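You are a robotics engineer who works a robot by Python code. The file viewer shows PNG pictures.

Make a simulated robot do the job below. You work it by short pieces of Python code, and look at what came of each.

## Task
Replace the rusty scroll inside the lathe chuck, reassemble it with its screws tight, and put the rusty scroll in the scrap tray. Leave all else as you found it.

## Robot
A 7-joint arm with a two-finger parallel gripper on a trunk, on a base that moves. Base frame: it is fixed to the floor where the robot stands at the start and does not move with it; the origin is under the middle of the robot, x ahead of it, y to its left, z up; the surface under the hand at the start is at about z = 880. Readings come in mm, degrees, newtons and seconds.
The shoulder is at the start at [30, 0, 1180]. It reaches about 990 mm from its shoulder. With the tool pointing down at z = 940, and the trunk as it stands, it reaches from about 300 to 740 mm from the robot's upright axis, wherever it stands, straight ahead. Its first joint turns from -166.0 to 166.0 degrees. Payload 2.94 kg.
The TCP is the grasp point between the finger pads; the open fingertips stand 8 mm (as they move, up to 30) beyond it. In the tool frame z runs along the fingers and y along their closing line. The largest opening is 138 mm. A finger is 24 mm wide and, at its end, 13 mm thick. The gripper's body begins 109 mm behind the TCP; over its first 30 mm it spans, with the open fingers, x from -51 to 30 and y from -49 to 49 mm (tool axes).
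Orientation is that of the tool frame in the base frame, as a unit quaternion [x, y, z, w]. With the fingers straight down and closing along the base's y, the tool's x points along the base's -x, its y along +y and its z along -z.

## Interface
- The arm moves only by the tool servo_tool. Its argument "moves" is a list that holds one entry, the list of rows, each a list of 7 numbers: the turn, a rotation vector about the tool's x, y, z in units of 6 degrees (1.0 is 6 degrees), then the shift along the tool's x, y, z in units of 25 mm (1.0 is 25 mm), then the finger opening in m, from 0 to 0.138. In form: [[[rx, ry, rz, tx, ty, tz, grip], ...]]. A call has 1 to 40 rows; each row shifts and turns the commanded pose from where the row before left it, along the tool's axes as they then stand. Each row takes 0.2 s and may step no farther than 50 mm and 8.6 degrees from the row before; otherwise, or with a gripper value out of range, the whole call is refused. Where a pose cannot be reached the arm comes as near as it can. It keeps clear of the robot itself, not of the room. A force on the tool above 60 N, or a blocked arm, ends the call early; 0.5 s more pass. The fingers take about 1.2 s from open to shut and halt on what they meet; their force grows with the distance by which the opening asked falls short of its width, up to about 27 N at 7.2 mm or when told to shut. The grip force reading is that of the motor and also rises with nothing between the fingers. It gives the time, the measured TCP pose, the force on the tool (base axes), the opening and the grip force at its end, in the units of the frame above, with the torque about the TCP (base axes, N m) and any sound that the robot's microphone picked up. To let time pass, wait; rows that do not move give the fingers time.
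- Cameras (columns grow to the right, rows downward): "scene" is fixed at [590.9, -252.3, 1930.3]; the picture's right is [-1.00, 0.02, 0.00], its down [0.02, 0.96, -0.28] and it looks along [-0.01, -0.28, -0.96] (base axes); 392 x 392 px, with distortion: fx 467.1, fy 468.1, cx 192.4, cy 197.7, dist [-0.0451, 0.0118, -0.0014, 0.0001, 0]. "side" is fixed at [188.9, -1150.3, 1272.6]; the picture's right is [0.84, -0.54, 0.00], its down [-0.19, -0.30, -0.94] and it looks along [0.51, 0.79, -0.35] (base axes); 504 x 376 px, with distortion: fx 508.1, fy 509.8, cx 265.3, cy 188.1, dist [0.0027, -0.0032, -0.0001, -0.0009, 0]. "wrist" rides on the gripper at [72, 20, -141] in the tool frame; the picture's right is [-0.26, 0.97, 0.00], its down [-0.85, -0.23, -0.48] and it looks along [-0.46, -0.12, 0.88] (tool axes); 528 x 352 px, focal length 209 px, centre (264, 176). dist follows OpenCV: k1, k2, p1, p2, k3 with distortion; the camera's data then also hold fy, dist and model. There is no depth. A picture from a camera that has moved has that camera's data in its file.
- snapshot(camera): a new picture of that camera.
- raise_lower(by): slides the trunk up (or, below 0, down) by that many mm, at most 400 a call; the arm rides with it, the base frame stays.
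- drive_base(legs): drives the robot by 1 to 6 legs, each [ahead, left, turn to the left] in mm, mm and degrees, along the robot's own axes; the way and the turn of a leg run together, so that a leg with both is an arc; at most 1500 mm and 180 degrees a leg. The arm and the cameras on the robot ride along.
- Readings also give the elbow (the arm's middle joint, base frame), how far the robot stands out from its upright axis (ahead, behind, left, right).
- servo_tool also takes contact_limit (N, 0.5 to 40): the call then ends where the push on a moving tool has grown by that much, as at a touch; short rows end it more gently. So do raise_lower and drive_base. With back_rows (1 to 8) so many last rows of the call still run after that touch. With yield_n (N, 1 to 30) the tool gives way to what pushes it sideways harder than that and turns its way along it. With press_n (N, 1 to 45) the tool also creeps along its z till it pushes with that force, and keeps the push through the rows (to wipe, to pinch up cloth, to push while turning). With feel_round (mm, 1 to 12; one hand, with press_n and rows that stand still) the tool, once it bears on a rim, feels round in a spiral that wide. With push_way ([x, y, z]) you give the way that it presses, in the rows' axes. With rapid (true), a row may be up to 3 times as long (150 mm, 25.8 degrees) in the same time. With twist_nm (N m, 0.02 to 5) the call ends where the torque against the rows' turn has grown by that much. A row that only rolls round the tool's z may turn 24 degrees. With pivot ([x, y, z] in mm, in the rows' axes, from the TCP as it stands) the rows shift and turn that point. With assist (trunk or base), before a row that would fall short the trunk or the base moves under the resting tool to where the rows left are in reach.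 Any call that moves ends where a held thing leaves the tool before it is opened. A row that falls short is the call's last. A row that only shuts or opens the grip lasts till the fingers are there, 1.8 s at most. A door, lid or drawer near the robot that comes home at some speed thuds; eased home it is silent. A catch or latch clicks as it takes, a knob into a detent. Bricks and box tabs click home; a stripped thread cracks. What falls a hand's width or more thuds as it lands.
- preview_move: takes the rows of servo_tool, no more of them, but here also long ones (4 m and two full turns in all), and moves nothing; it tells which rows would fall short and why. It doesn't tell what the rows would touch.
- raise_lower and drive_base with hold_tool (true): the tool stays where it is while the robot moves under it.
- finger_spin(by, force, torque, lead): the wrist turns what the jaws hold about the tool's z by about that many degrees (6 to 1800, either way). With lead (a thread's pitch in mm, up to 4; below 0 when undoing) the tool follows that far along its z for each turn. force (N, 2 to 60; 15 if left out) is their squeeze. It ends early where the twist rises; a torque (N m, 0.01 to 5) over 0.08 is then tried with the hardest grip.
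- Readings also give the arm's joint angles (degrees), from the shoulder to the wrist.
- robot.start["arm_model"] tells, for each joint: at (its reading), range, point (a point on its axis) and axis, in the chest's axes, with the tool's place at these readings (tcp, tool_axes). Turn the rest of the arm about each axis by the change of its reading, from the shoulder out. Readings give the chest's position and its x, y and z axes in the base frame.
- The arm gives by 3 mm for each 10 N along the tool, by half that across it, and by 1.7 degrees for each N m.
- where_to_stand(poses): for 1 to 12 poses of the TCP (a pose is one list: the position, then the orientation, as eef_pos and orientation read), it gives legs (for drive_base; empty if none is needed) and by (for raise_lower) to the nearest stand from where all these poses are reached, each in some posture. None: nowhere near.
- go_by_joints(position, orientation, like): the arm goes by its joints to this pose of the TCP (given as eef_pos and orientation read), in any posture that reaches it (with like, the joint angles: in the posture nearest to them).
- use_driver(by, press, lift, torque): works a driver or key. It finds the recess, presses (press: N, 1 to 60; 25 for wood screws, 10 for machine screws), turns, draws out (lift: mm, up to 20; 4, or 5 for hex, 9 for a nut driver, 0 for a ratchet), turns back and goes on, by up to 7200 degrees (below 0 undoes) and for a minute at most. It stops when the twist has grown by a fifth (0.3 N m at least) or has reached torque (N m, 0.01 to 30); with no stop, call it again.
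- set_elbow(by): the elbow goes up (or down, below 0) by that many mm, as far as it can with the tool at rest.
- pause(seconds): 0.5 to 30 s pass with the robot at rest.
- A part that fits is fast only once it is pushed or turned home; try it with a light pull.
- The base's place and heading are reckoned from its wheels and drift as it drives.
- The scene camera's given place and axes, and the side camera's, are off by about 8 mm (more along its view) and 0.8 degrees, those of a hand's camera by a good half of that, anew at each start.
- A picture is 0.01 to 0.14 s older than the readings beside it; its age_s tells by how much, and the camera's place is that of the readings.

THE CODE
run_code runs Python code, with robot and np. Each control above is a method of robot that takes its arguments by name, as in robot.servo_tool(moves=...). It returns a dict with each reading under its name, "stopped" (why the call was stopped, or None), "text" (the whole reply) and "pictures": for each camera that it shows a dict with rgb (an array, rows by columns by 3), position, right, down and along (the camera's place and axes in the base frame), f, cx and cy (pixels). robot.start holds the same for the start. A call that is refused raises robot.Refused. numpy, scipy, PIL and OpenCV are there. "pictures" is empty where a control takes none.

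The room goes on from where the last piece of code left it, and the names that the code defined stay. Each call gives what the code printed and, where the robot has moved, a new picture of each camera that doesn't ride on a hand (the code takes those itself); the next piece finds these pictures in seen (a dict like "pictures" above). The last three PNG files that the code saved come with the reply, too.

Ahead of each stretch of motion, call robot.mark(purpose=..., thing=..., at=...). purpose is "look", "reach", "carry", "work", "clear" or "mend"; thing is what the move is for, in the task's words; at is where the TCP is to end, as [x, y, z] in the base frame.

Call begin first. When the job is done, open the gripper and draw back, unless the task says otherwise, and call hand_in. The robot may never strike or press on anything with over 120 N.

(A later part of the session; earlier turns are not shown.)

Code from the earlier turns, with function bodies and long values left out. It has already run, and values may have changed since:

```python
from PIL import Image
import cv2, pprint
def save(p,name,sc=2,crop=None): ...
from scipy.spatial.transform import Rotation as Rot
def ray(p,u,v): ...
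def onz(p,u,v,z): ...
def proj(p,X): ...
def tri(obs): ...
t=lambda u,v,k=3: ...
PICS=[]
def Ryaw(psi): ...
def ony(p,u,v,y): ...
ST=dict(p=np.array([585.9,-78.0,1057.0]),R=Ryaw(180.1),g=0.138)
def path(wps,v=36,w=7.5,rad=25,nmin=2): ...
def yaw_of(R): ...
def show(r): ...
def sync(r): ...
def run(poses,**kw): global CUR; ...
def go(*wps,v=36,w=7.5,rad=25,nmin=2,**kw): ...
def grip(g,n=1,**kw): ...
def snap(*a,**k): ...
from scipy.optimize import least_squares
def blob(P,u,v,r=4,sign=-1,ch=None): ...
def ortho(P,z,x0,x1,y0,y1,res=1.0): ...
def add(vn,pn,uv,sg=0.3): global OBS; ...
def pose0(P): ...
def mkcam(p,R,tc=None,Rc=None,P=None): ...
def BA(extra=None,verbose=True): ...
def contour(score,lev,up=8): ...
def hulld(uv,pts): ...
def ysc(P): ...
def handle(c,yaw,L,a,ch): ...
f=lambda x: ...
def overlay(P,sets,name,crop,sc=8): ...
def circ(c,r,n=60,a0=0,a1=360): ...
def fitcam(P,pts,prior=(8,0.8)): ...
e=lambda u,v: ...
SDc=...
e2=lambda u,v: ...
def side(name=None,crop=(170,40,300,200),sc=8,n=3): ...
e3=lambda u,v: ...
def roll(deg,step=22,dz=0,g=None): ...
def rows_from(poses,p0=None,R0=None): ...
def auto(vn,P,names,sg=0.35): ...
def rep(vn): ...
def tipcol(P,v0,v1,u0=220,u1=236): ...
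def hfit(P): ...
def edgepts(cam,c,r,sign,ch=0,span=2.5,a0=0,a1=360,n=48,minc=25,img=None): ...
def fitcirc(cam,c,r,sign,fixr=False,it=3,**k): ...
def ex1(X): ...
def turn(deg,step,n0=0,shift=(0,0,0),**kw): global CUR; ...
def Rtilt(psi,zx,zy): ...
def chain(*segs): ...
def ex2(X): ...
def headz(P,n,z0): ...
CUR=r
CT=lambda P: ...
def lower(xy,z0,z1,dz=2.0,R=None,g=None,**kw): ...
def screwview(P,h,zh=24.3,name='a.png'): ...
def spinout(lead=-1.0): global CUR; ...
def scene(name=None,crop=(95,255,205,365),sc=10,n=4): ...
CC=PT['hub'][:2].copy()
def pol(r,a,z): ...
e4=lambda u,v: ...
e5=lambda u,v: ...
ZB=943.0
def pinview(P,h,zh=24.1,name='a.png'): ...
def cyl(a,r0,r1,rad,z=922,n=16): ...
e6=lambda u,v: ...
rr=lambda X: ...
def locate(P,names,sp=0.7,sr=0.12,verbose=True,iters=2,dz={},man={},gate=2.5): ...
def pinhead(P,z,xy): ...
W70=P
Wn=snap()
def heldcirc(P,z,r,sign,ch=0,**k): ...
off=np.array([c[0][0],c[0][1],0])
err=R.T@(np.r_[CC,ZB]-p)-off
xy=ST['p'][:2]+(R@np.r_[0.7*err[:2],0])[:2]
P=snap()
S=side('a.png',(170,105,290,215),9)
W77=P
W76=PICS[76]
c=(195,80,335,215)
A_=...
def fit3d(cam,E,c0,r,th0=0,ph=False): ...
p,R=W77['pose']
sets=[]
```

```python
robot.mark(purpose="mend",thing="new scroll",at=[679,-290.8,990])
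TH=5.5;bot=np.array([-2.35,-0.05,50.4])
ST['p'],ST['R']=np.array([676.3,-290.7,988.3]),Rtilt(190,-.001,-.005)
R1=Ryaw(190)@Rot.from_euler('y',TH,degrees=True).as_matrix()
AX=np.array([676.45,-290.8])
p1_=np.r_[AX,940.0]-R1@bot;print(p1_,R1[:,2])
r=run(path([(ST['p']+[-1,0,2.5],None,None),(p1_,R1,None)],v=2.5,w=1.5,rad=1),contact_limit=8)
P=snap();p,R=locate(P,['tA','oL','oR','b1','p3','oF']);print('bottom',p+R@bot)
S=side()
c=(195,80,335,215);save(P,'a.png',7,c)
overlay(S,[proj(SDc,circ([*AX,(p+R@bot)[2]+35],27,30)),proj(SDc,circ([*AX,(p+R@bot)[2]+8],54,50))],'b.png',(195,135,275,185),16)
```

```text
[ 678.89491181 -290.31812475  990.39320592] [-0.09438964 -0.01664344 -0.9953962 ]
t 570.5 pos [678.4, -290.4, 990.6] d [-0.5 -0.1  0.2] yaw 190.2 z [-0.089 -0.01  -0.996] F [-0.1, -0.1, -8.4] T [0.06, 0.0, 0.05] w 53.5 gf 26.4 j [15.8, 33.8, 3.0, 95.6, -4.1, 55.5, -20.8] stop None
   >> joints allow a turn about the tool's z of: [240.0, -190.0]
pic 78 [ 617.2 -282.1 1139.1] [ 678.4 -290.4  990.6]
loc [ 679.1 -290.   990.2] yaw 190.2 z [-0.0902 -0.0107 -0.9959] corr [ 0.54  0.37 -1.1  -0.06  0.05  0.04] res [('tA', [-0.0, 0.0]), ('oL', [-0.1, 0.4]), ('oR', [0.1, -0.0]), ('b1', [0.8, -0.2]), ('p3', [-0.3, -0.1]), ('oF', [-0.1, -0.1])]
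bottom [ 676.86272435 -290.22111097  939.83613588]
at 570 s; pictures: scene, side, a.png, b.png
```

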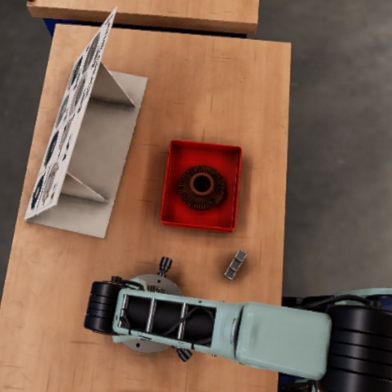

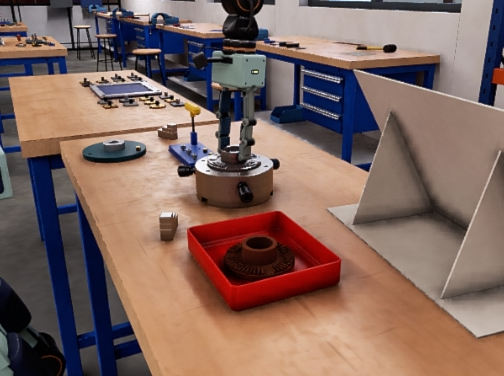

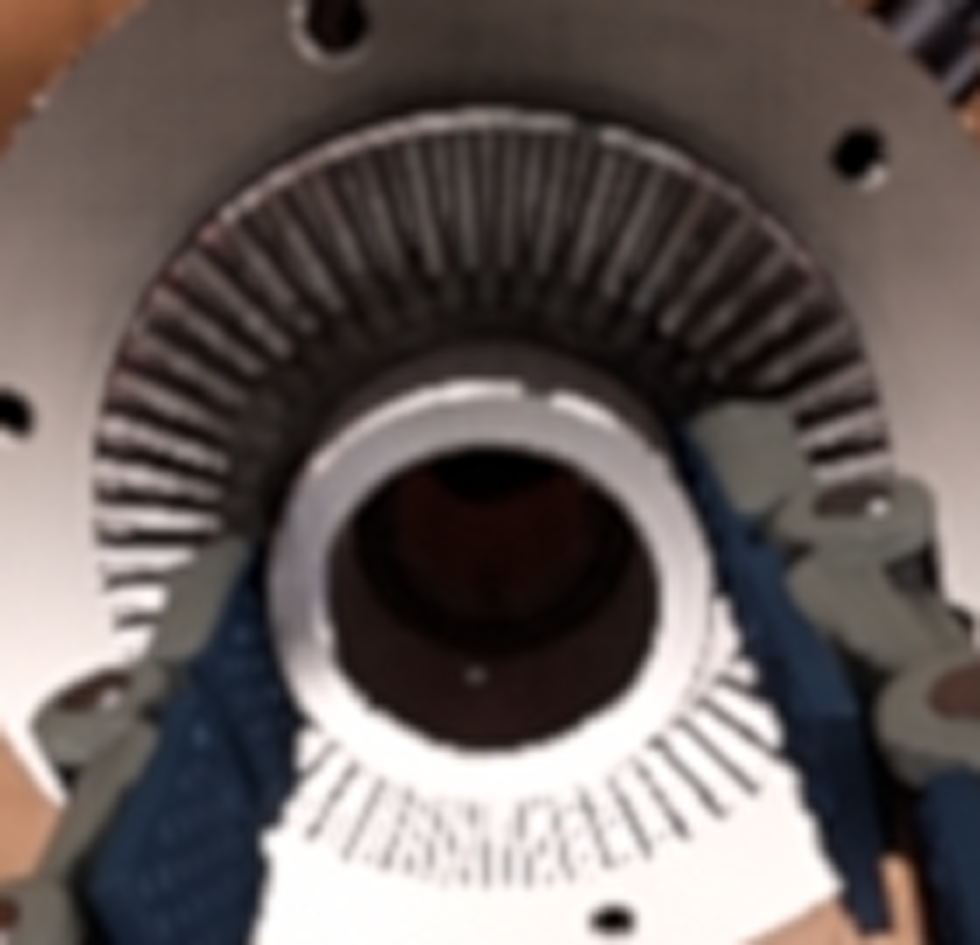

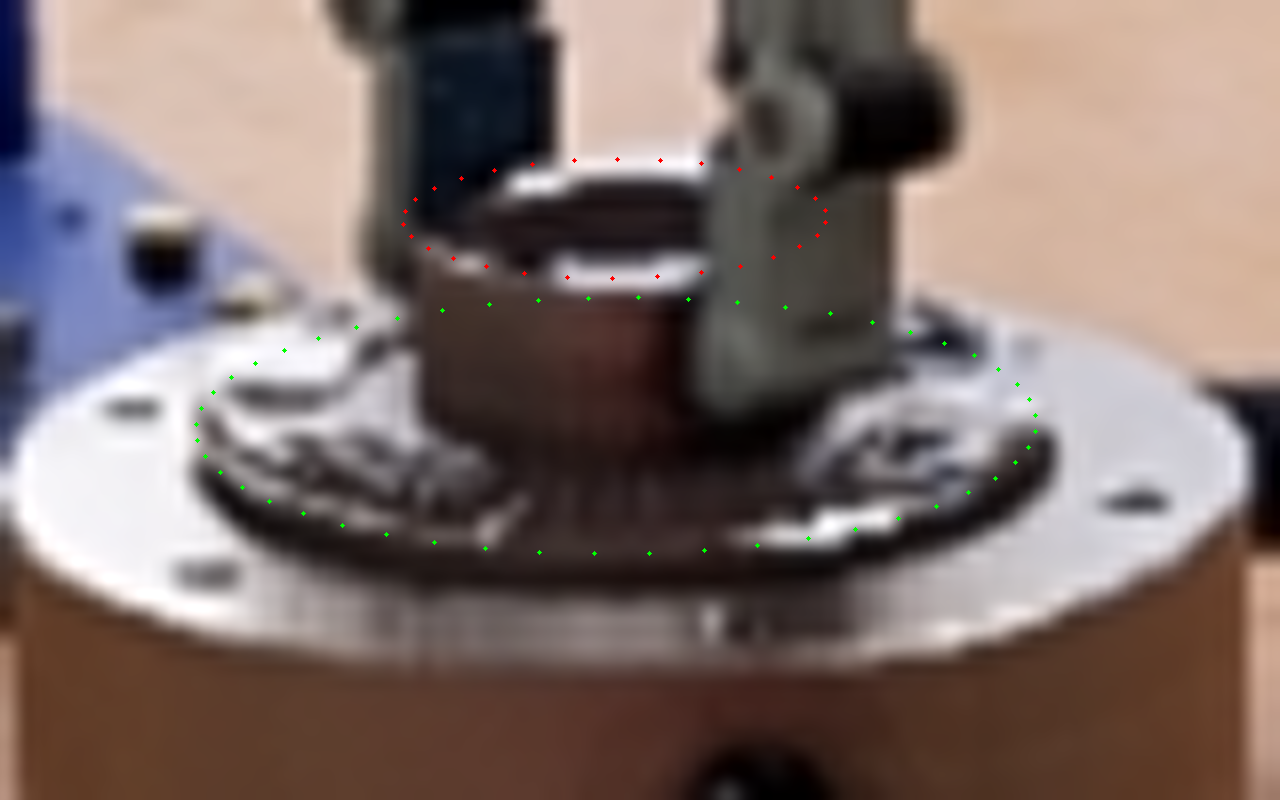

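```python
import inspect
print(ST)
print(bot, AX)
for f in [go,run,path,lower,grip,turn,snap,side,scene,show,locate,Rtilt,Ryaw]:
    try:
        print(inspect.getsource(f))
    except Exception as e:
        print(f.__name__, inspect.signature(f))
W80=snap('W80',2)
S80=side('S80',None,2) if False else None
```

```text
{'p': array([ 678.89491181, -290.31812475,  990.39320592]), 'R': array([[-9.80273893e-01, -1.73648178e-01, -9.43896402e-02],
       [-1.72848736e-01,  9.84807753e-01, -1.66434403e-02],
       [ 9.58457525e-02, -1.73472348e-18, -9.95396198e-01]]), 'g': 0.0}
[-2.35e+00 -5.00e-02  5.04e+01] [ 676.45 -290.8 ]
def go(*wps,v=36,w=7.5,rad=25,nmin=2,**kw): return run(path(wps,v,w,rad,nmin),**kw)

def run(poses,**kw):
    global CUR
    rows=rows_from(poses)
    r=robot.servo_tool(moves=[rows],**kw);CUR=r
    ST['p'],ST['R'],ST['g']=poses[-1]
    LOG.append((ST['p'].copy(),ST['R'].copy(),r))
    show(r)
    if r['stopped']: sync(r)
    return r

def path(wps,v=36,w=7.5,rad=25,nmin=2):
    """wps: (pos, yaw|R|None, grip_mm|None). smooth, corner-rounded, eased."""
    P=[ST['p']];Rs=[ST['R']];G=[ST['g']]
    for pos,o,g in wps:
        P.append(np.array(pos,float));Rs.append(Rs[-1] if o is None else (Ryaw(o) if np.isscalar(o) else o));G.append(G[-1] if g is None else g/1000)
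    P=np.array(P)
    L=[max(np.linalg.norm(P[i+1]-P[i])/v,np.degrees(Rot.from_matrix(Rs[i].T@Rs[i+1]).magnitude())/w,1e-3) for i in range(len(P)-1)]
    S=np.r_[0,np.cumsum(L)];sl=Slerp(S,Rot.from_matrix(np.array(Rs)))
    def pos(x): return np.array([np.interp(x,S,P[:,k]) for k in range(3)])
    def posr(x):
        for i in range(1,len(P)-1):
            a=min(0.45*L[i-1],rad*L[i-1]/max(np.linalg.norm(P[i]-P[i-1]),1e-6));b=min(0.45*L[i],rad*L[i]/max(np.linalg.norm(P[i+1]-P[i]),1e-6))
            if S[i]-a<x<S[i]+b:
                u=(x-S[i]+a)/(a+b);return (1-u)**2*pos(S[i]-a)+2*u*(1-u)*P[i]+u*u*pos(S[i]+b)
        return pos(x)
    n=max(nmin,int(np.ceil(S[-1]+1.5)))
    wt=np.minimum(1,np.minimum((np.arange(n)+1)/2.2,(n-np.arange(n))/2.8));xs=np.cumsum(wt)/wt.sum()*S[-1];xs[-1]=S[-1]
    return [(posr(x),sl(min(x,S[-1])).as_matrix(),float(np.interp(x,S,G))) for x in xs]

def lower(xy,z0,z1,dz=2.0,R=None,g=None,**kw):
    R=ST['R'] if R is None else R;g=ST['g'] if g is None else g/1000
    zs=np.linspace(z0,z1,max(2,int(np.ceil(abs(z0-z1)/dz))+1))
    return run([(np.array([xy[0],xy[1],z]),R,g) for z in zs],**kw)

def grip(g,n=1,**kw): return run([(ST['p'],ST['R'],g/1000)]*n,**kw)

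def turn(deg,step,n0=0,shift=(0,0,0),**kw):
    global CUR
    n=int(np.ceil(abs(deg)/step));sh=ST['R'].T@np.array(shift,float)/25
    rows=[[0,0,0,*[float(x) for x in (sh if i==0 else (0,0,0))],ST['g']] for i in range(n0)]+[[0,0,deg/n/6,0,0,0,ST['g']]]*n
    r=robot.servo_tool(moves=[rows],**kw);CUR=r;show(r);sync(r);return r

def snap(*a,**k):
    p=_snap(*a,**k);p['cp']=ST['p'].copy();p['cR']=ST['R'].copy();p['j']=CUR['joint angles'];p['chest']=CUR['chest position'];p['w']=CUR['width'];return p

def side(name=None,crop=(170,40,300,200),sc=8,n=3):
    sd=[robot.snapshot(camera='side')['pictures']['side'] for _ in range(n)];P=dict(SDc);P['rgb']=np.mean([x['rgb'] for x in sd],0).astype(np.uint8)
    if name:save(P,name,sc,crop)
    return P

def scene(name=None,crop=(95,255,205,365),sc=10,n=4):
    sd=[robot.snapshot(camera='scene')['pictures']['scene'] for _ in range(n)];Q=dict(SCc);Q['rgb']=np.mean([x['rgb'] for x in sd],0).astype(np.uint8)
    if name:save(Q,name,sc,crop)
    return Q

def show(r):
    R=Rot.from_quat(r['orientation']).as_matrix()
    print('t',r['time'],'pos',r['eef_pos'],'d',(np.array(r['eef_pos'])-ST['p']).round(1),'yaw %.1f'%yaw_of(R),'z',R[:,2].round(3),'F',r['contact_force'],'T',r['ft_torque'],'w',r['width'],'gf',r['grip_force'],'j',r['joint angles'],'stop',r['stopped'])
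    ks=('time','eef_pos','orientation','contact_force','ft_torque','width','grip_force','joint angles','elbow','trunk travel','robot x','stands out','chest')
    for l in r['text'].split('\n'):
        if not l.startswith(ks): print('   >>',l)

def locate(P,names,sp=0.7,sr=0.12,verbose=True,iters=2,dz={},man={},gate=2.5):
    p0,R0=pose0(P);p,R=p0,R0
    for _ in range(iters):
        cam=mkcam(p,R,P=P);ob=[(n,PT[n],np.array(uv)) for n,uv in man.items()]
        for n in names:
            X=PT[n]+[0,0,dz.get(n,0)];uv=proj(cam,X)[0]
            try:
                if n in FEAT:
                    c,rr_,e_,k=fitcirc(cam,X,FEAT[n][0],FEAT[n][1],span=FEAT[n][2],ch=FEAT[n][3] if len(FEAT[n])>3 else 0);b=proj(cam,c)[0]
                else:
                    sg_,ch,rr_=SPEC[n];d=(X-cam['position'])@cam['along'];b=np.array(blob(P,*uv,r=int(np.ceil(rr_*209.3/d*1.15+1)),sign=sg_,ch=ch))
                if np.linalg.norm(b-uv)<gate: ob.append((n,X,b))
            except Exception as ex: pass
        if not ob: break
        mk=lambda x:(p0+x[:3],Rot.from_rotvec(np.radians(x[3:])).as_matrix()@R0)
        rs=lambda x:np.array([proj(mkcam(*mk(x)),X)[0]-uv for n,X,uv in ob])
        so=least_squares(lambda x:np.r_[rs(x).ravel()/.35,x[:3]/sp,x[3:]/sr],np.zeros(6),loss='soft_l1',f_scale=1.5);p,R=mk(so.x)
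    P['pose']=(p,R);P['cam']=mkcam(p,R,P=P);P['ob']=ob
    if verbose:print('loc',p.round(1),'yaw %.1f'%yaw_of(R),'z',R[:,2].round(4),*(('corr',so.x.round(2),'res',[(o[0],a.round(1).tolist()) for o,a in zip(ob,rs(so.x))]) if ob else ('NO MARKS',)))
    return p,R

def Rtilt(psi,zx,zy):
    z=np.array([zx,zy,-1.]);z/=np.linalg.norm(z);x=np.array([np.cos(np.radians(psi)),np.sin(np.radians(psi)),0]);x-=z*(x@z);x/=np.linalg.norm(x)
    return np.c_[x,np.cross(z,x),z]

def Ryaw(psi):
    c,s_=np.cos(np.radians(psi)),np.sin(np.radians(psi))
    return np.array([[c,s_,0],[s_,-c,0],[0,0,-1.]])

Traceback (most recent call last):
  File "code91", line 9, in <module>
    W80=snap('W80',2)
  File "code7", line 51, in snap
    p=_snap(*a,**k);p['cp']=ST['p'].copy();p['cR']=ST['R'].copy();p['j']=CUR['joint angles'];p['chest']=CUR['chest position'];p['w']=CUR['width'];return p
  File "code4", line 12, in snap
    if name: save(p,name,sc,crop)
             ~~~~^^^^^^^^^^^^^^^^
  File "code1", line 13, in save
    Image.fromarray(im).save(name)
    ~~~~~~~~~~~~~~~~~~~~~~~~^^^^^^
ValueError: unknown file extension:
at 570 s; pictures: none, as the robot has not moved
```

```python
W80=snap('W80.png',2)
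S80=side('S80.png')
Q80=scene('Q80.png')
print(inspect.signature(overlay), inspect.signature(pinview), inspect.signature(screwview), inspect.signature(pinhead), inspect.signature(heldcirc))
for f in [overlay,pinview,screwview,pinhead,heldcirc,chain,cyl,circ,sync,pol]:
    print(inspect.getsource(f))
```

```text
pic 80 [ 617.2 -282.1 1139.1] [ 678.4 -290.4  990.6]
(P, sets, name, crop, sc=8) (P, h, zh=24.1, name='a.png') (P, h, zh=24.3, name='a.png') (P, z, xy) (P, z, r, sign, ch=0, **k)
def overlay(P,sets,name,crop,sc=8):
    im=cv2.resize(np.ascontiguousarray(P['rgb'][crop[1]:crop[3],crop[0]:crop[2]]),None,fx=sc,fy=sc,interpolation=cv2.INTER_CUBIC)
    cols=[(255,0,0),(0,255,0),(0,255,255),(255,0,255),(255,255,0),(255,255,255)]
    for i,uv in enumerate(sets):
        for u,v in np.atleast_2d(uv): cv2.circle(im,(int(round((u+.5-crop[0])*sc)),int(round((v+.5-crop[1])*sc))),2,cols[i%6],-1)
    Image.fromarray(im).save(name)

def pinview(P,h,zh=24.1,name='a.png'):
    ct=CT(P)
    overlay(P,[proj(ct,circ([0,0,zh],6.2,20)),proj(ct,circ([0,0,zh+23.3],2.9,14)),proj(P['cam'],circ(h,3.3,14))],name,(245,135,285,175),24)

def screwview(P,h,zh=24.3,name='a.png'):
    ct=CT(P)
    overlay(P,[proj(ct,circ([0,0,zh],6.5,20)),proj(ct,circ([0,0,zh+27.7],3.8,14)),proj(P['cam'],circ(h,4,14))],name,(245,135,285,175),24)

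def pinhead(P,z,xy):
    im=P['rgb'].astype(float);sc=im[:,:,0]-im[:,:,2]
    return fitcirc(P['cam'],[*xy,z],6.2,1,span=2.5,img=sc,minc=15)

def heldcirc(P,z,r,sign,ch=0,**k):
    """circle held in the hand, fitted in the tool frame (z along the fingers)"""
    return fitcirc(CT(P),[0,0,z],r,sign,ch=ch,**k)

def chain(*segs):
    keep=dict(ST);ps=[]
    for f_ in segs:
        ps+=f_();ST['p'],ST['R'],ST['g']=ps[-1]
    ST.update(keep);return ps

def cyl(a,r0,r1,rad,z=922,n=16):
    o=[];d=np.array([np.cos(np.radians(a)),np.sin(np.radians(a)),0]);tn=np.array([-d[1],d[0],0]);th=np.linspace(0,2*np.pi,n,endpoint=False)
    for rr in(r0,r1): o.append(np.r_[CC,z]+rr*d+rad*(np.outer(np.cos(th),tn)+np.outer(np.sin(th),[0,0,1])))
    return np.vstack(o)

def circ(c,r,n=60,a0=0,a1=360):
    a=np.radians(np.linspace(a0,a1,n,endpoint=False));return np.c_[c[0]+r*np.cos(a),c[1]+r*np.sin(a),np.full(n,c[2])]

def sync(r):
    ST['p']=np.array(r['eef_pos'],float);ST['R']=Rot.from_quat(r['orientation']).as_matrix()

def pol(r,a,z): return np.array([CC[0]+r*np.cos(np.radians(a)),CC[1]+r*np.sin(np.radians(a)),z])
at 570 s; pictures: W80.png, S80.png, Q80.png
```

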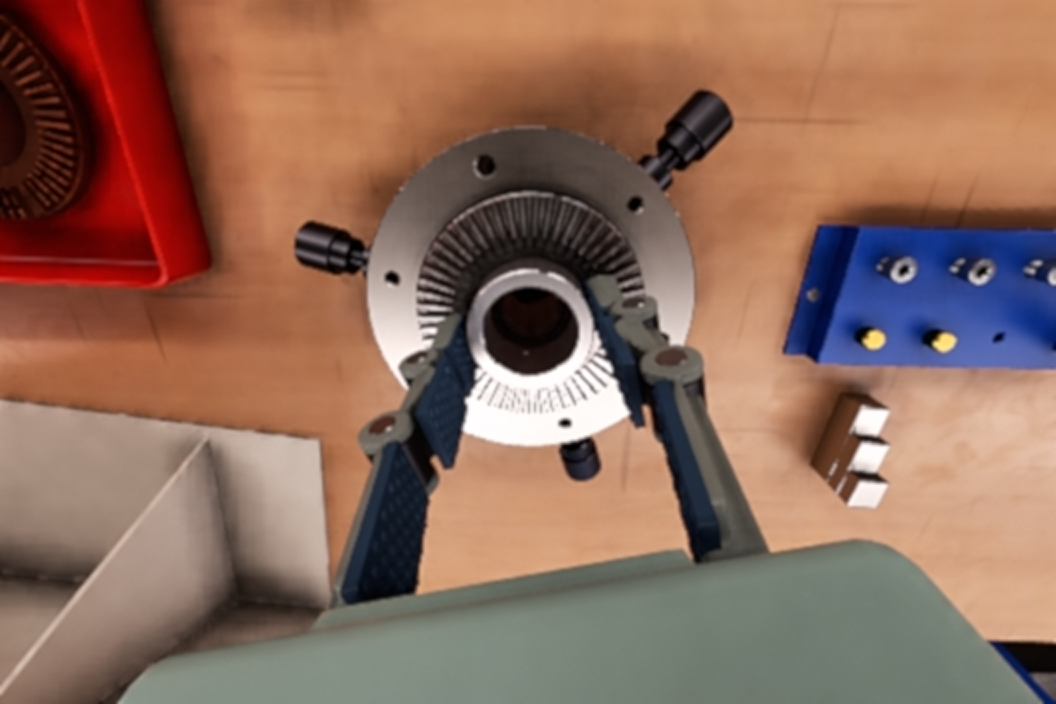

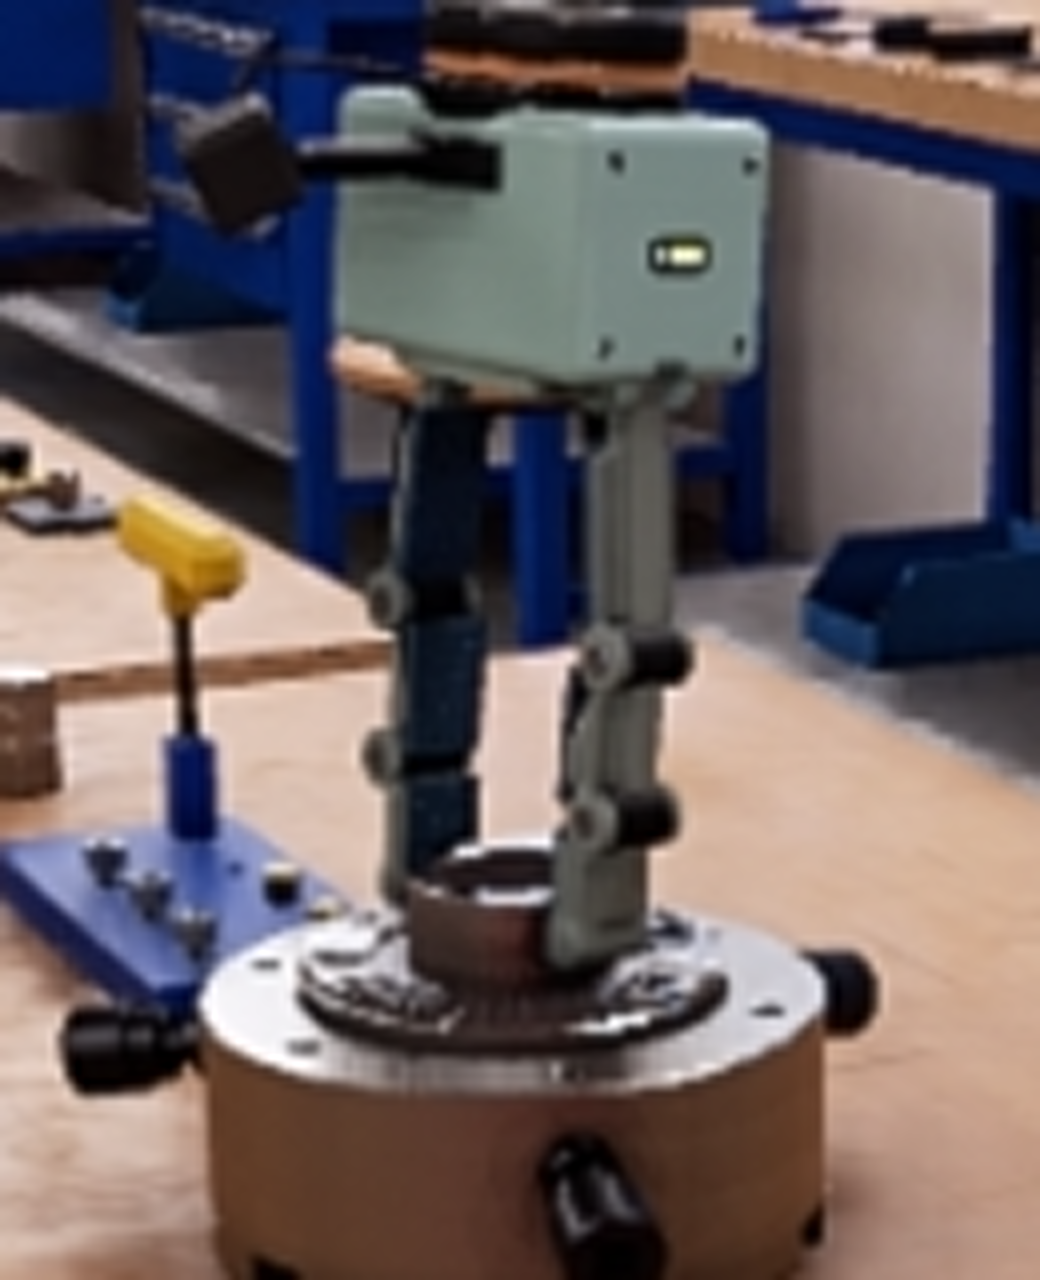

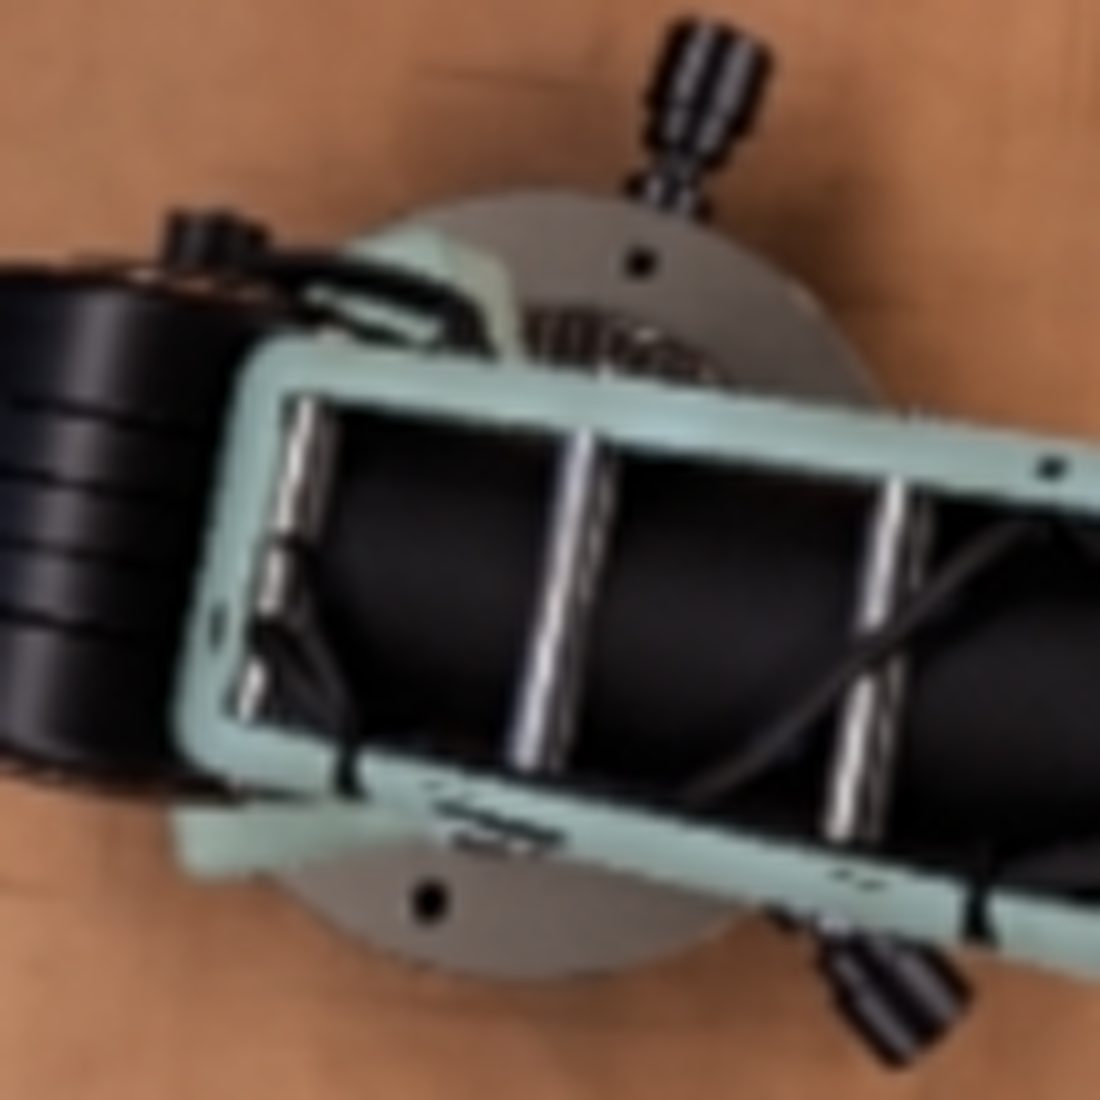

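```python
robot.mark(purpose="carry", thing="new scroll", at=[678.6,-290.7,949.5])
xy=ST['p'][:2]+[-0.3,-0.4]
XYs=xy.copy()
r=lower(xy,989.0,947.5,dz=2.5,contact_limit=5)
W81=snap('W81.png',2)
S81=side('S81.png')
p,R=locate(W81,['tA','oL','oR','oF','b1'])
print(p+R@bot)
```

```text
t 574.4 pos [677.7, -290.7, 955.1] d [-0.9  0.   7.6] yaw 190.2 z [-0.093 -0.012 -0.996] F [2.0, 0.6, -9.7] T [0.01, -0.11, 0.04] w 53.5 gf 26.3 j [15.5, 37.2, 2.7, 96.5, -4.5, 51.4, -20.4] stop stopped in row 17: the force on the tool changed by as much as was asked; the commanded pose now lies on the row's line, as far along as the tool got
   >> joints allow a turn about the tool's z of: [240.0, -190.0]
   >> stopped in row 17: the force on the tool changed by as much as was asked; the commanded pose now lies on the row's line, as far along as the tool got
pic 81 [ 616.9 -282.2 1103. ] [ 677.7 -290.7  955.1]
loc [ 678.3 -290.3  955.1] yaw 190.3 z [-0.0957 -0.0102 -0.9954] corr [ 0.64  0.61 -0.28  0.16  0.08  0.09] res [('tA', [0.2, 0.1]), ('oL', [-0.1, 0.9]), ('oR', [-0.0, -0.0]), ('oF', [-0.4, -0.4]), ('b1', [0.9, -0.7])]
[ 675.80228809 -290.41162465  904.73333631]
at 574 s; pictures: scene, side, W81.png, S81.png
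```

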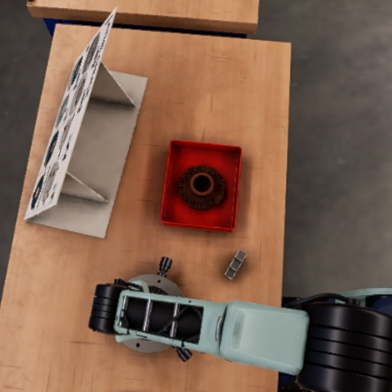

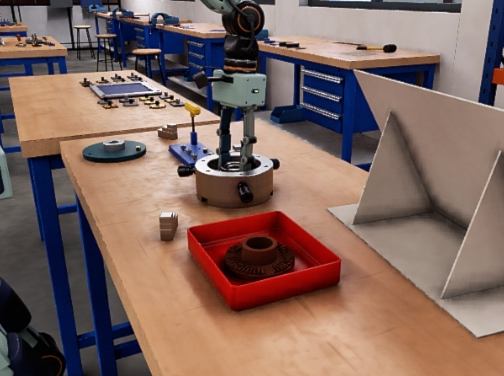

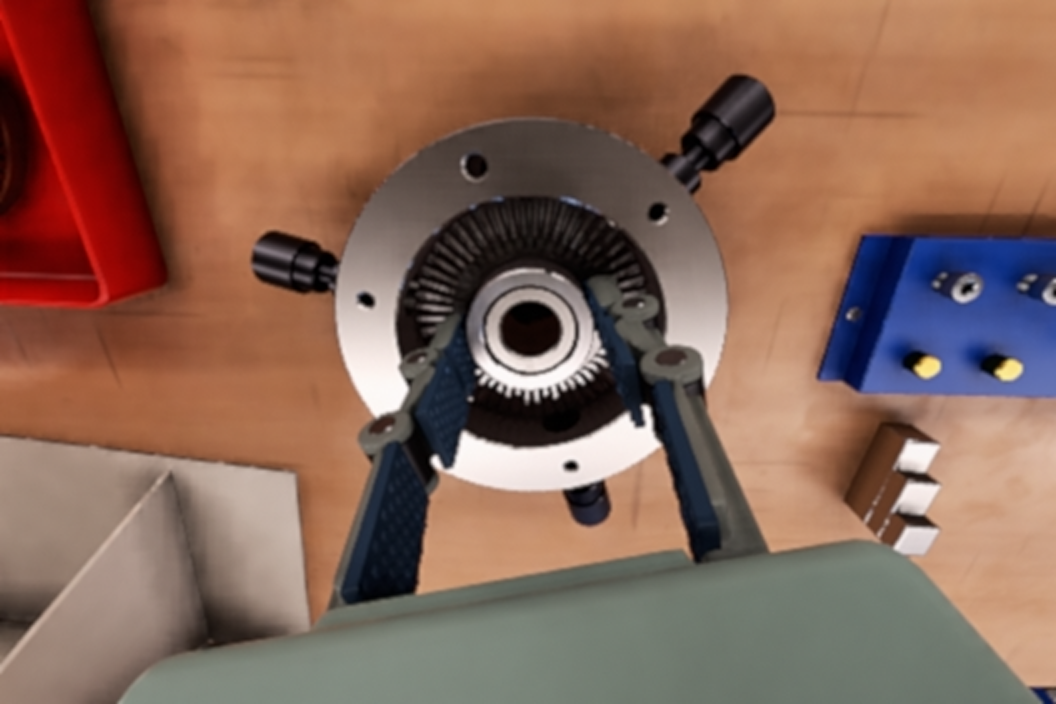

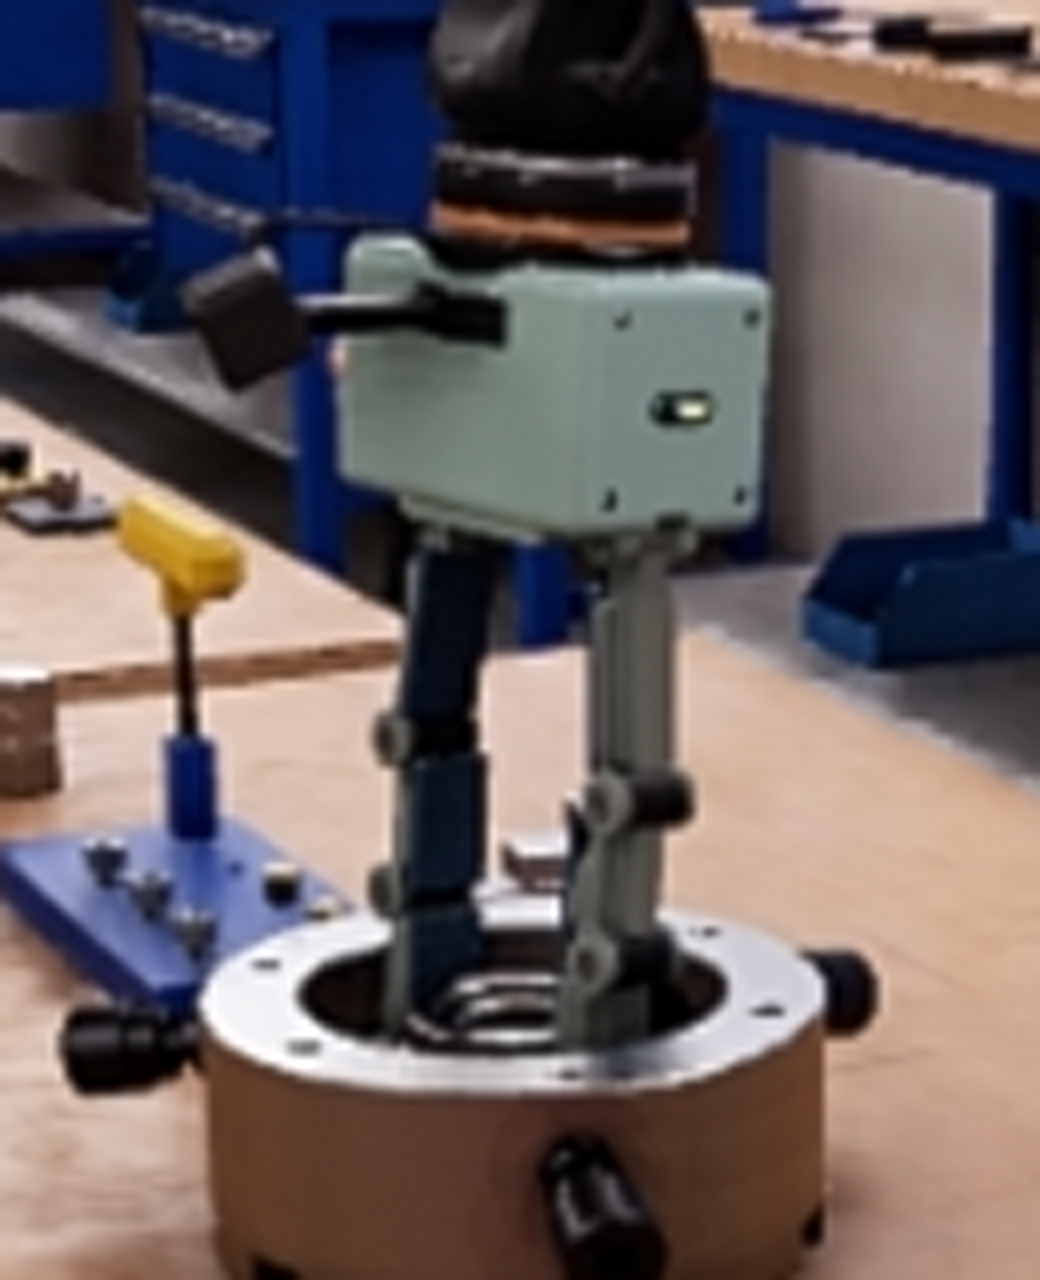

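```python
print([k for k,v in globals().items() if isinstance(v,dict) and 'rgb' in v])
print(CUR['text'])
cam=W81['cam']
overlay(W81,[proj(cam,circ([*AX,934],19,40)),proj(cam,circ([*AX,934],27.5,40)),proj(cam,circ([*AX,939.7],27.5,40))],'a.png',(220,120,310,210),11)
save(W81,'b.png',11,(220,120,310,210))
save(S81,'c.png',16,(200,145,270,185))
```

```text
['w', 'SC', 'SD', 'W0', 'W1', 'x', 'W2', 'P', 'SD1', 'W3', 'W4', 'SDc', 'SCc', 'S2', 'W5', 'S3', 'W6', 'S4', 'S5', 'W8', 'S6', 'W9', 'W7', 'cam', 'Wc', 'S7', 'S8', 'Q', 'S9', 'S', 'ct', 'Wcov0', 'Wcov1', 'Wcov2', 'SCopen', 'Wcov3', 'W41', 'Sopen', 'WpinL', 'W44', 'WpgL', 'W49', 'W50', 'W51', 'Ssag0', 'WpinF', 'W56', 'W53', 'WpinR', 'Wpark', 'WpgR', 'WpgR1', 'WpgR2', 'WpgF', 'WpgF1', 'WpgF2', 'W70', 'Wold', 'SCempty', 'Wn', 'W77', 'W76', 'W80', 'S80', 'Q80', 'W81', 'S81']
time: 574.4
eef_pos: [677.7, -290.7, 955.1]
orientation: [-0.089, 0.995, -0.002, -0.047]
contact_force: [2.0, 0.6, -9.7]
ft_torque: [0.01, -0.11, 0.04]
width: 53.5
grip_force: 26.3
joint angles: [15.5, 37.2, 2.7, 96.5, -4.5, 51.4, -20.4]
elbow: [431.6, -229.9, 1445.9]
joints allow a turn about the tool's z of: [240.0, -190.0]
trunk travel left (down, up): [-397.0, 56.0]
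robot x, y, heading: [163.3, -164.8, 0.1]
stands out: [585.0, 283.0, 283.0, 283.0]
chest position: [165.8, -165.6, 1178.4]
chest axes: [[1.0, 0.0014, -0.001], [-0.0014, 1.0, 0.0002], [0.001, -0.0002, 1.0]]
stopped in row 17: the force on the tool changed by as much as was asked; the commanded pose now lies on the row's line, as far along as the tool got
at 574 s; pictures: a.png, b.png, c.png
```

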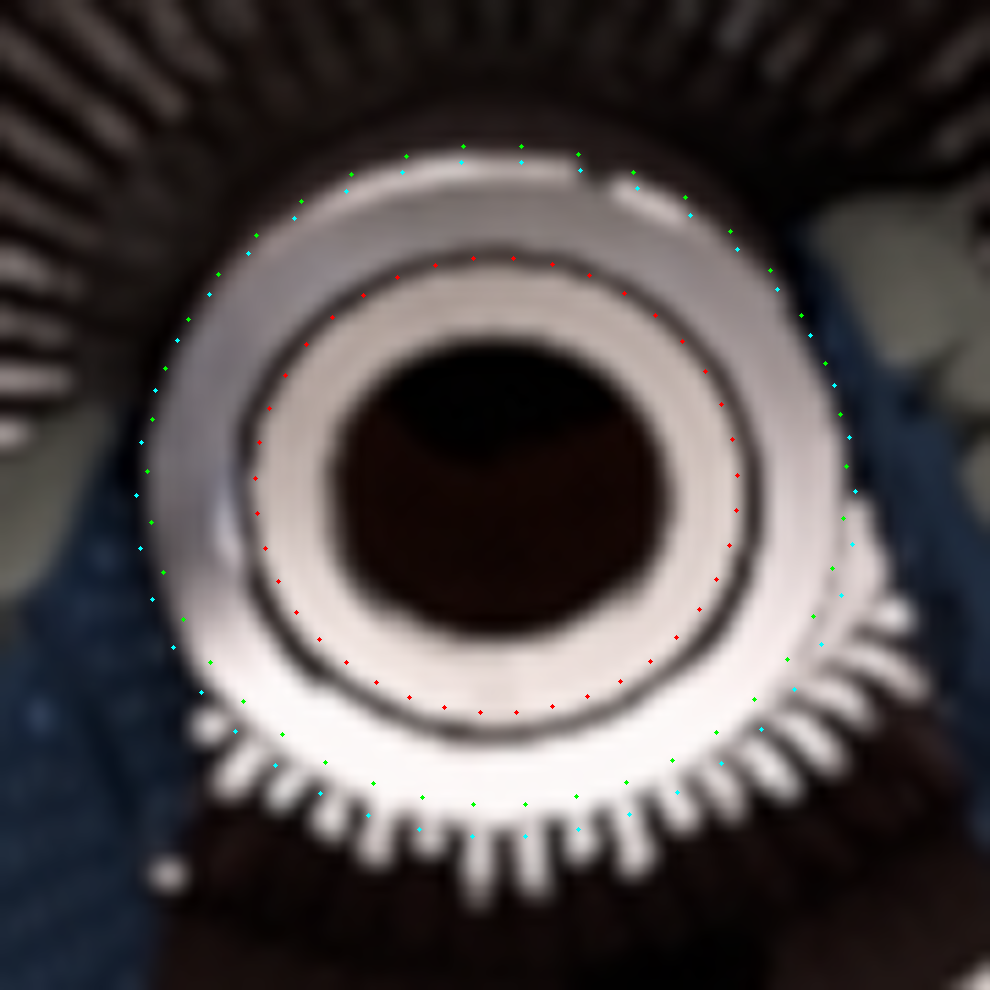

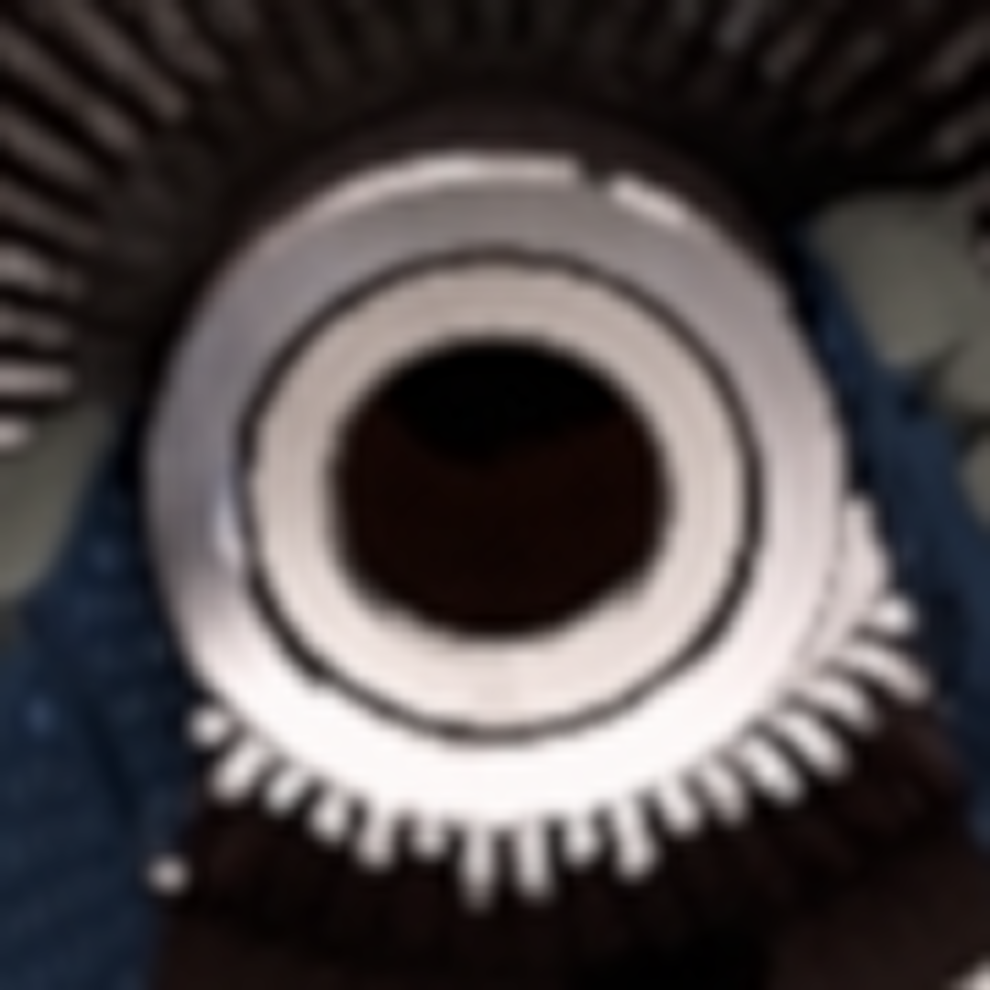

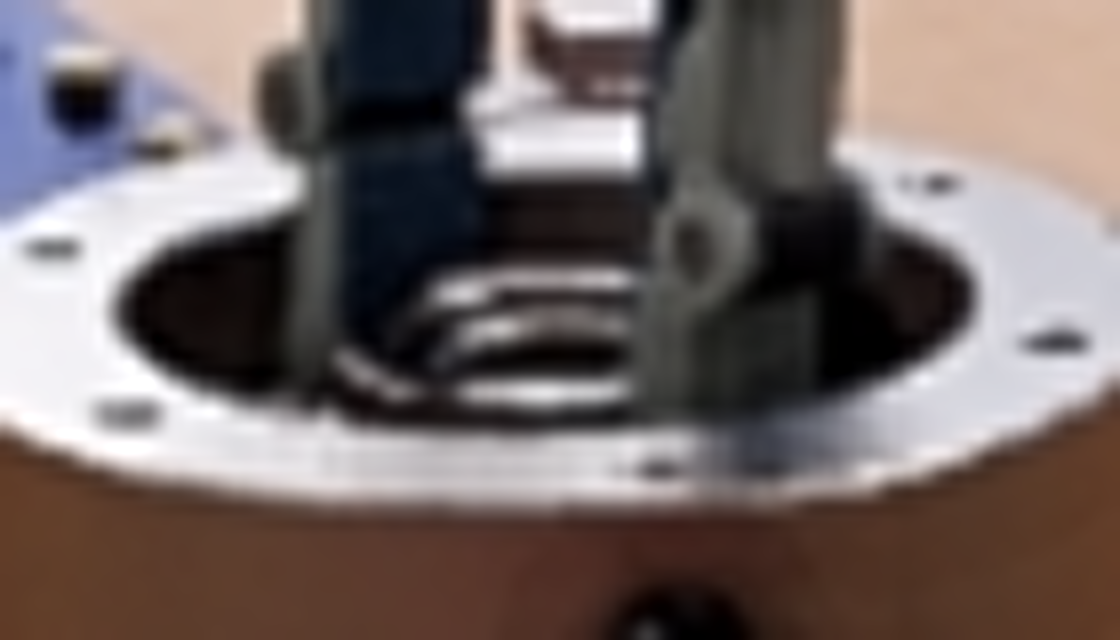

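```python
ST['R']=R1.copy()
ST['p']=np.array([XYs[0],XYs[1],955.1])
r=lower(XYs+[0.5,0.0],954.0,944.5,dz=1.5,contact_limit=12)
W82=snap('W82.png',2)
S82=side('S82.png',(200,145,270,185),16)
p,R=locate(W82,['tA','oL','oR','oF','b1'])
print(p+R@bot)
```

```text
t 576.7 pos [678.0, -290.0, 950.4] d [-1.1  0.7  5.9] yaw 190.2 z [-0.097 -0.013 -0.995] F [0.7, 0.2, -7.4] T [-0.08, -0.08, 0.03] w 53.5 gf 26.8 j [15.4, 37.9, 2.6, 96.4, -4.6, 51.0, -20.3] stop stopped in row 8: the force on the tool changed by as much as was asked; the commanded pose now lies on the row's line, as far along as the tool got
   >> joints allow a turn about the tool's z of: [240.0, -190.0]
   >> stopped in row 8: the force on the tool changed by as much as was asked; the commanded pose now lies on the row's line, as far along as the tool got
pic 82 [ 617.8 -281.9 1096.9] [ 678.  -290.   950.4]
loc [ 678.6 -290.1  949.8] yaw 190.3 z [-0.098  -0.0093 -0.9951] corr [ 0.51  0.34 -0.1   0.25  0.06  0.04] res [('tA', [-0.2, 0.2]), ('oL', [0.1, 0.4]), ('oR', [0.1, -0.1]), ('oF', [-0.3, -0.5]), ('b1', [0.7, -0.2])]
[ 675.97439524 -290.16400702  899.44659481]
at 577 s; pictures: scene, side, W82.png, S82.png
```

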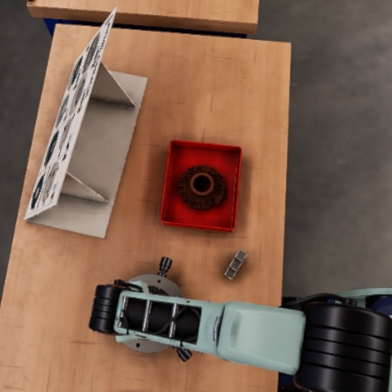

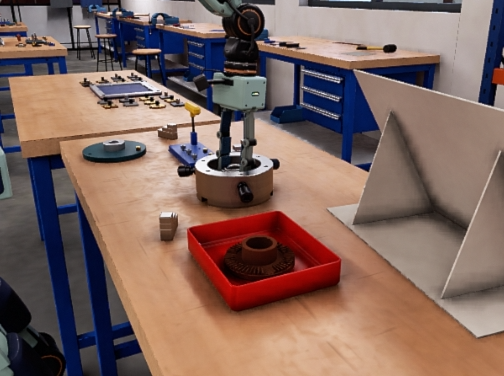

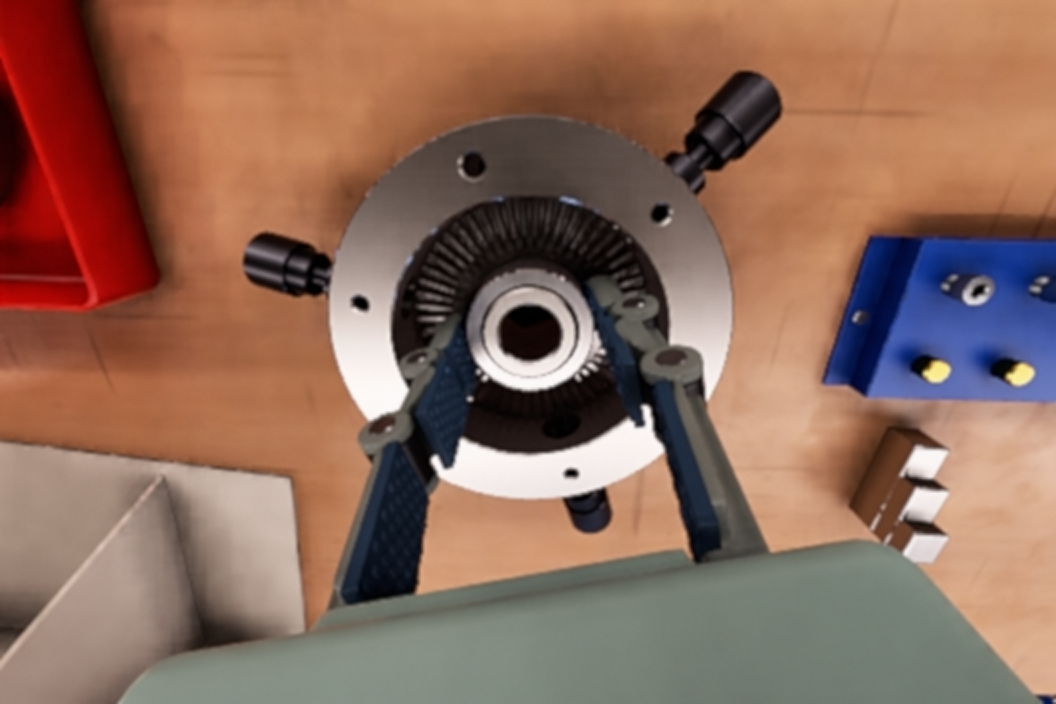

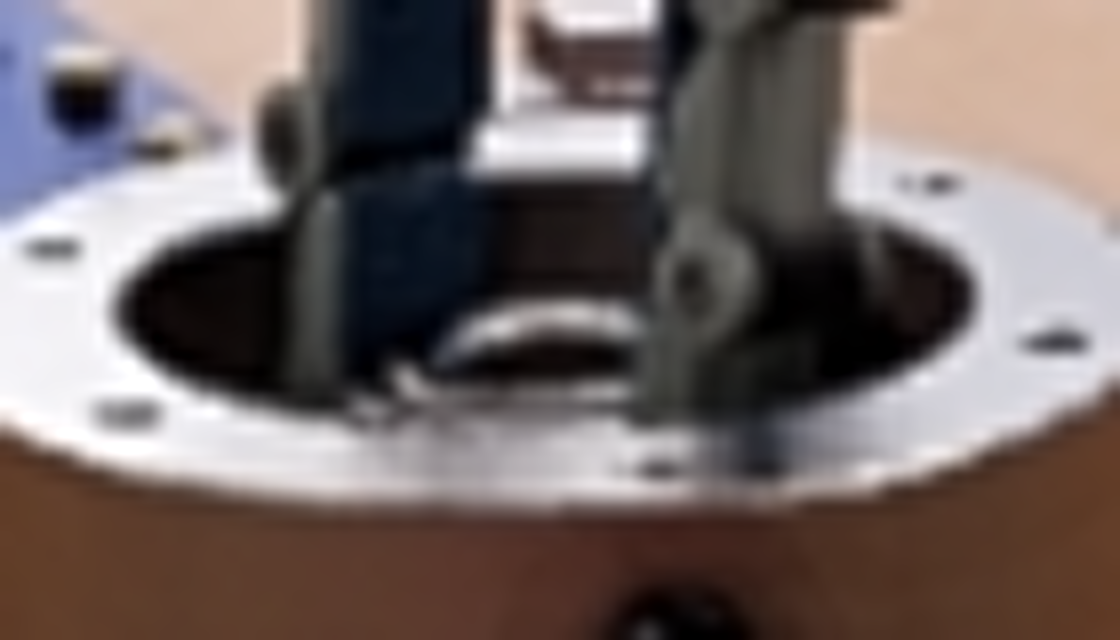

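```python
for n in ['WpgL','W49','W50','W51','WpgR','WpgR1','WpgR2','WpgF','WpgF1','WpgF2','W70','Wold']:
    P=globals()[n];print(n,P['cp'].round(1),'yaw %.1f'%yaw_of(P['cR']),P['w'],P['j'],'pose' in P and P['pose'][0].round(1))
im=np.vstack([np.hstack([cv2.resize(globals()[n]['rgb'][60:260,150:390],None,fx=2.2,fy=2.2,interpolation=cv2.INTER_CUBIC) for n in row]) for row in [['WpgL','W49','W50'],['WpgR','WpgR1','WpgR2'],['WpgF','WpgF1','WpgF2']]])
Image.fromarray(im).save('a.png')
save(W70,'b.png',2)
S=side('c.png',(170,140,300,215),10)
```

```text
WpgL [ 614.2 -219.8  940. ] yaw 131.4 24.3 [2.5, 27.8, -6.1, 117.8, 5.2, 34.9, 36.7] [ 615.5 -220.5  938.7]
W49 [ 599.3 -202.9  940. ] yaw 131.4 24.3 [0.2, 26.1, -6.1, 121.0, 5.0, 33.3, 39.0] [ 601.1 -203.5  938.6]
W50 [ 599.3 -202.9  940. ] yaw 131.4 32.5 [0.2, 26.1, -6.1, 121.0, 5.0, 33.3, 38.9] False
W51 [ 742.7 -277.5  992. ] yaw 191.4 22.3 [15.0, 38.6, 4.9, 86.4, -3.8, 55.0, -20.3] [ 743.  -277.7  993.2]
WpgR [ 646.4 -380.3  940. ] yaw 251.4 23.9 [36.7, 36.7, 14.4, 101.9, -12.5, 43.2, -87.2] [ 645.8 -381.3  940.8]
WpgR1 [ 639.5 -400.7  940. ] yaw 251.4 23.9 [38.9, 37.1, 14.4, 101.1, -12.5, 43.5, -89.6] [ 639.7 -400.4  940.2]
WpgR2 [ 639.5 -400.7  940. ] yaw 251.4 32.2 [39.0, 37.1, 14.4, 101.1, -12.5, 43.5, -89.6] [ 639.4 -401.1  940.2]
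WpgF [ 769.3 -272.2  940. ] yaw 191.4 24.2 [12.4, 46.8, 2.7, 80.9, -2.5, 52.7, -20.5] [ 768.  -272.7  940.7]
WpgF1 [ 789.6 -268.1  940. ] yaw 191.4 24.2 [11.5, 49.8, 2.7, 74.9, -2.5, 55.6, -19.8] [ 789.3 -268.   940.5]
WpgF2 [ 789.6 -268.1  940. ] yaw 191.4 32.4 [11.5, 49.5, 2.8, 75.7, -2.5, 54.8, -19.8] [ 789.9 -268.4  940.2]
W70 [ 676.6 -290.8  982. ] yaw 190.0 63.0 [16.5, 31.3, 2.3, 101.6, -1.7, 47.2, -23.6] [ 675.8 -290.9  982.6]
Wold [ 676.6 -290.8  949.5] yaw 190.0 54.1 [16.3, 34.7, 2.2, 102.2, -1.8, 43.2, -23.3] [ 676.8 -290.4  949.5]
at 577 s; pictures: a.png, b.png, c.png
```

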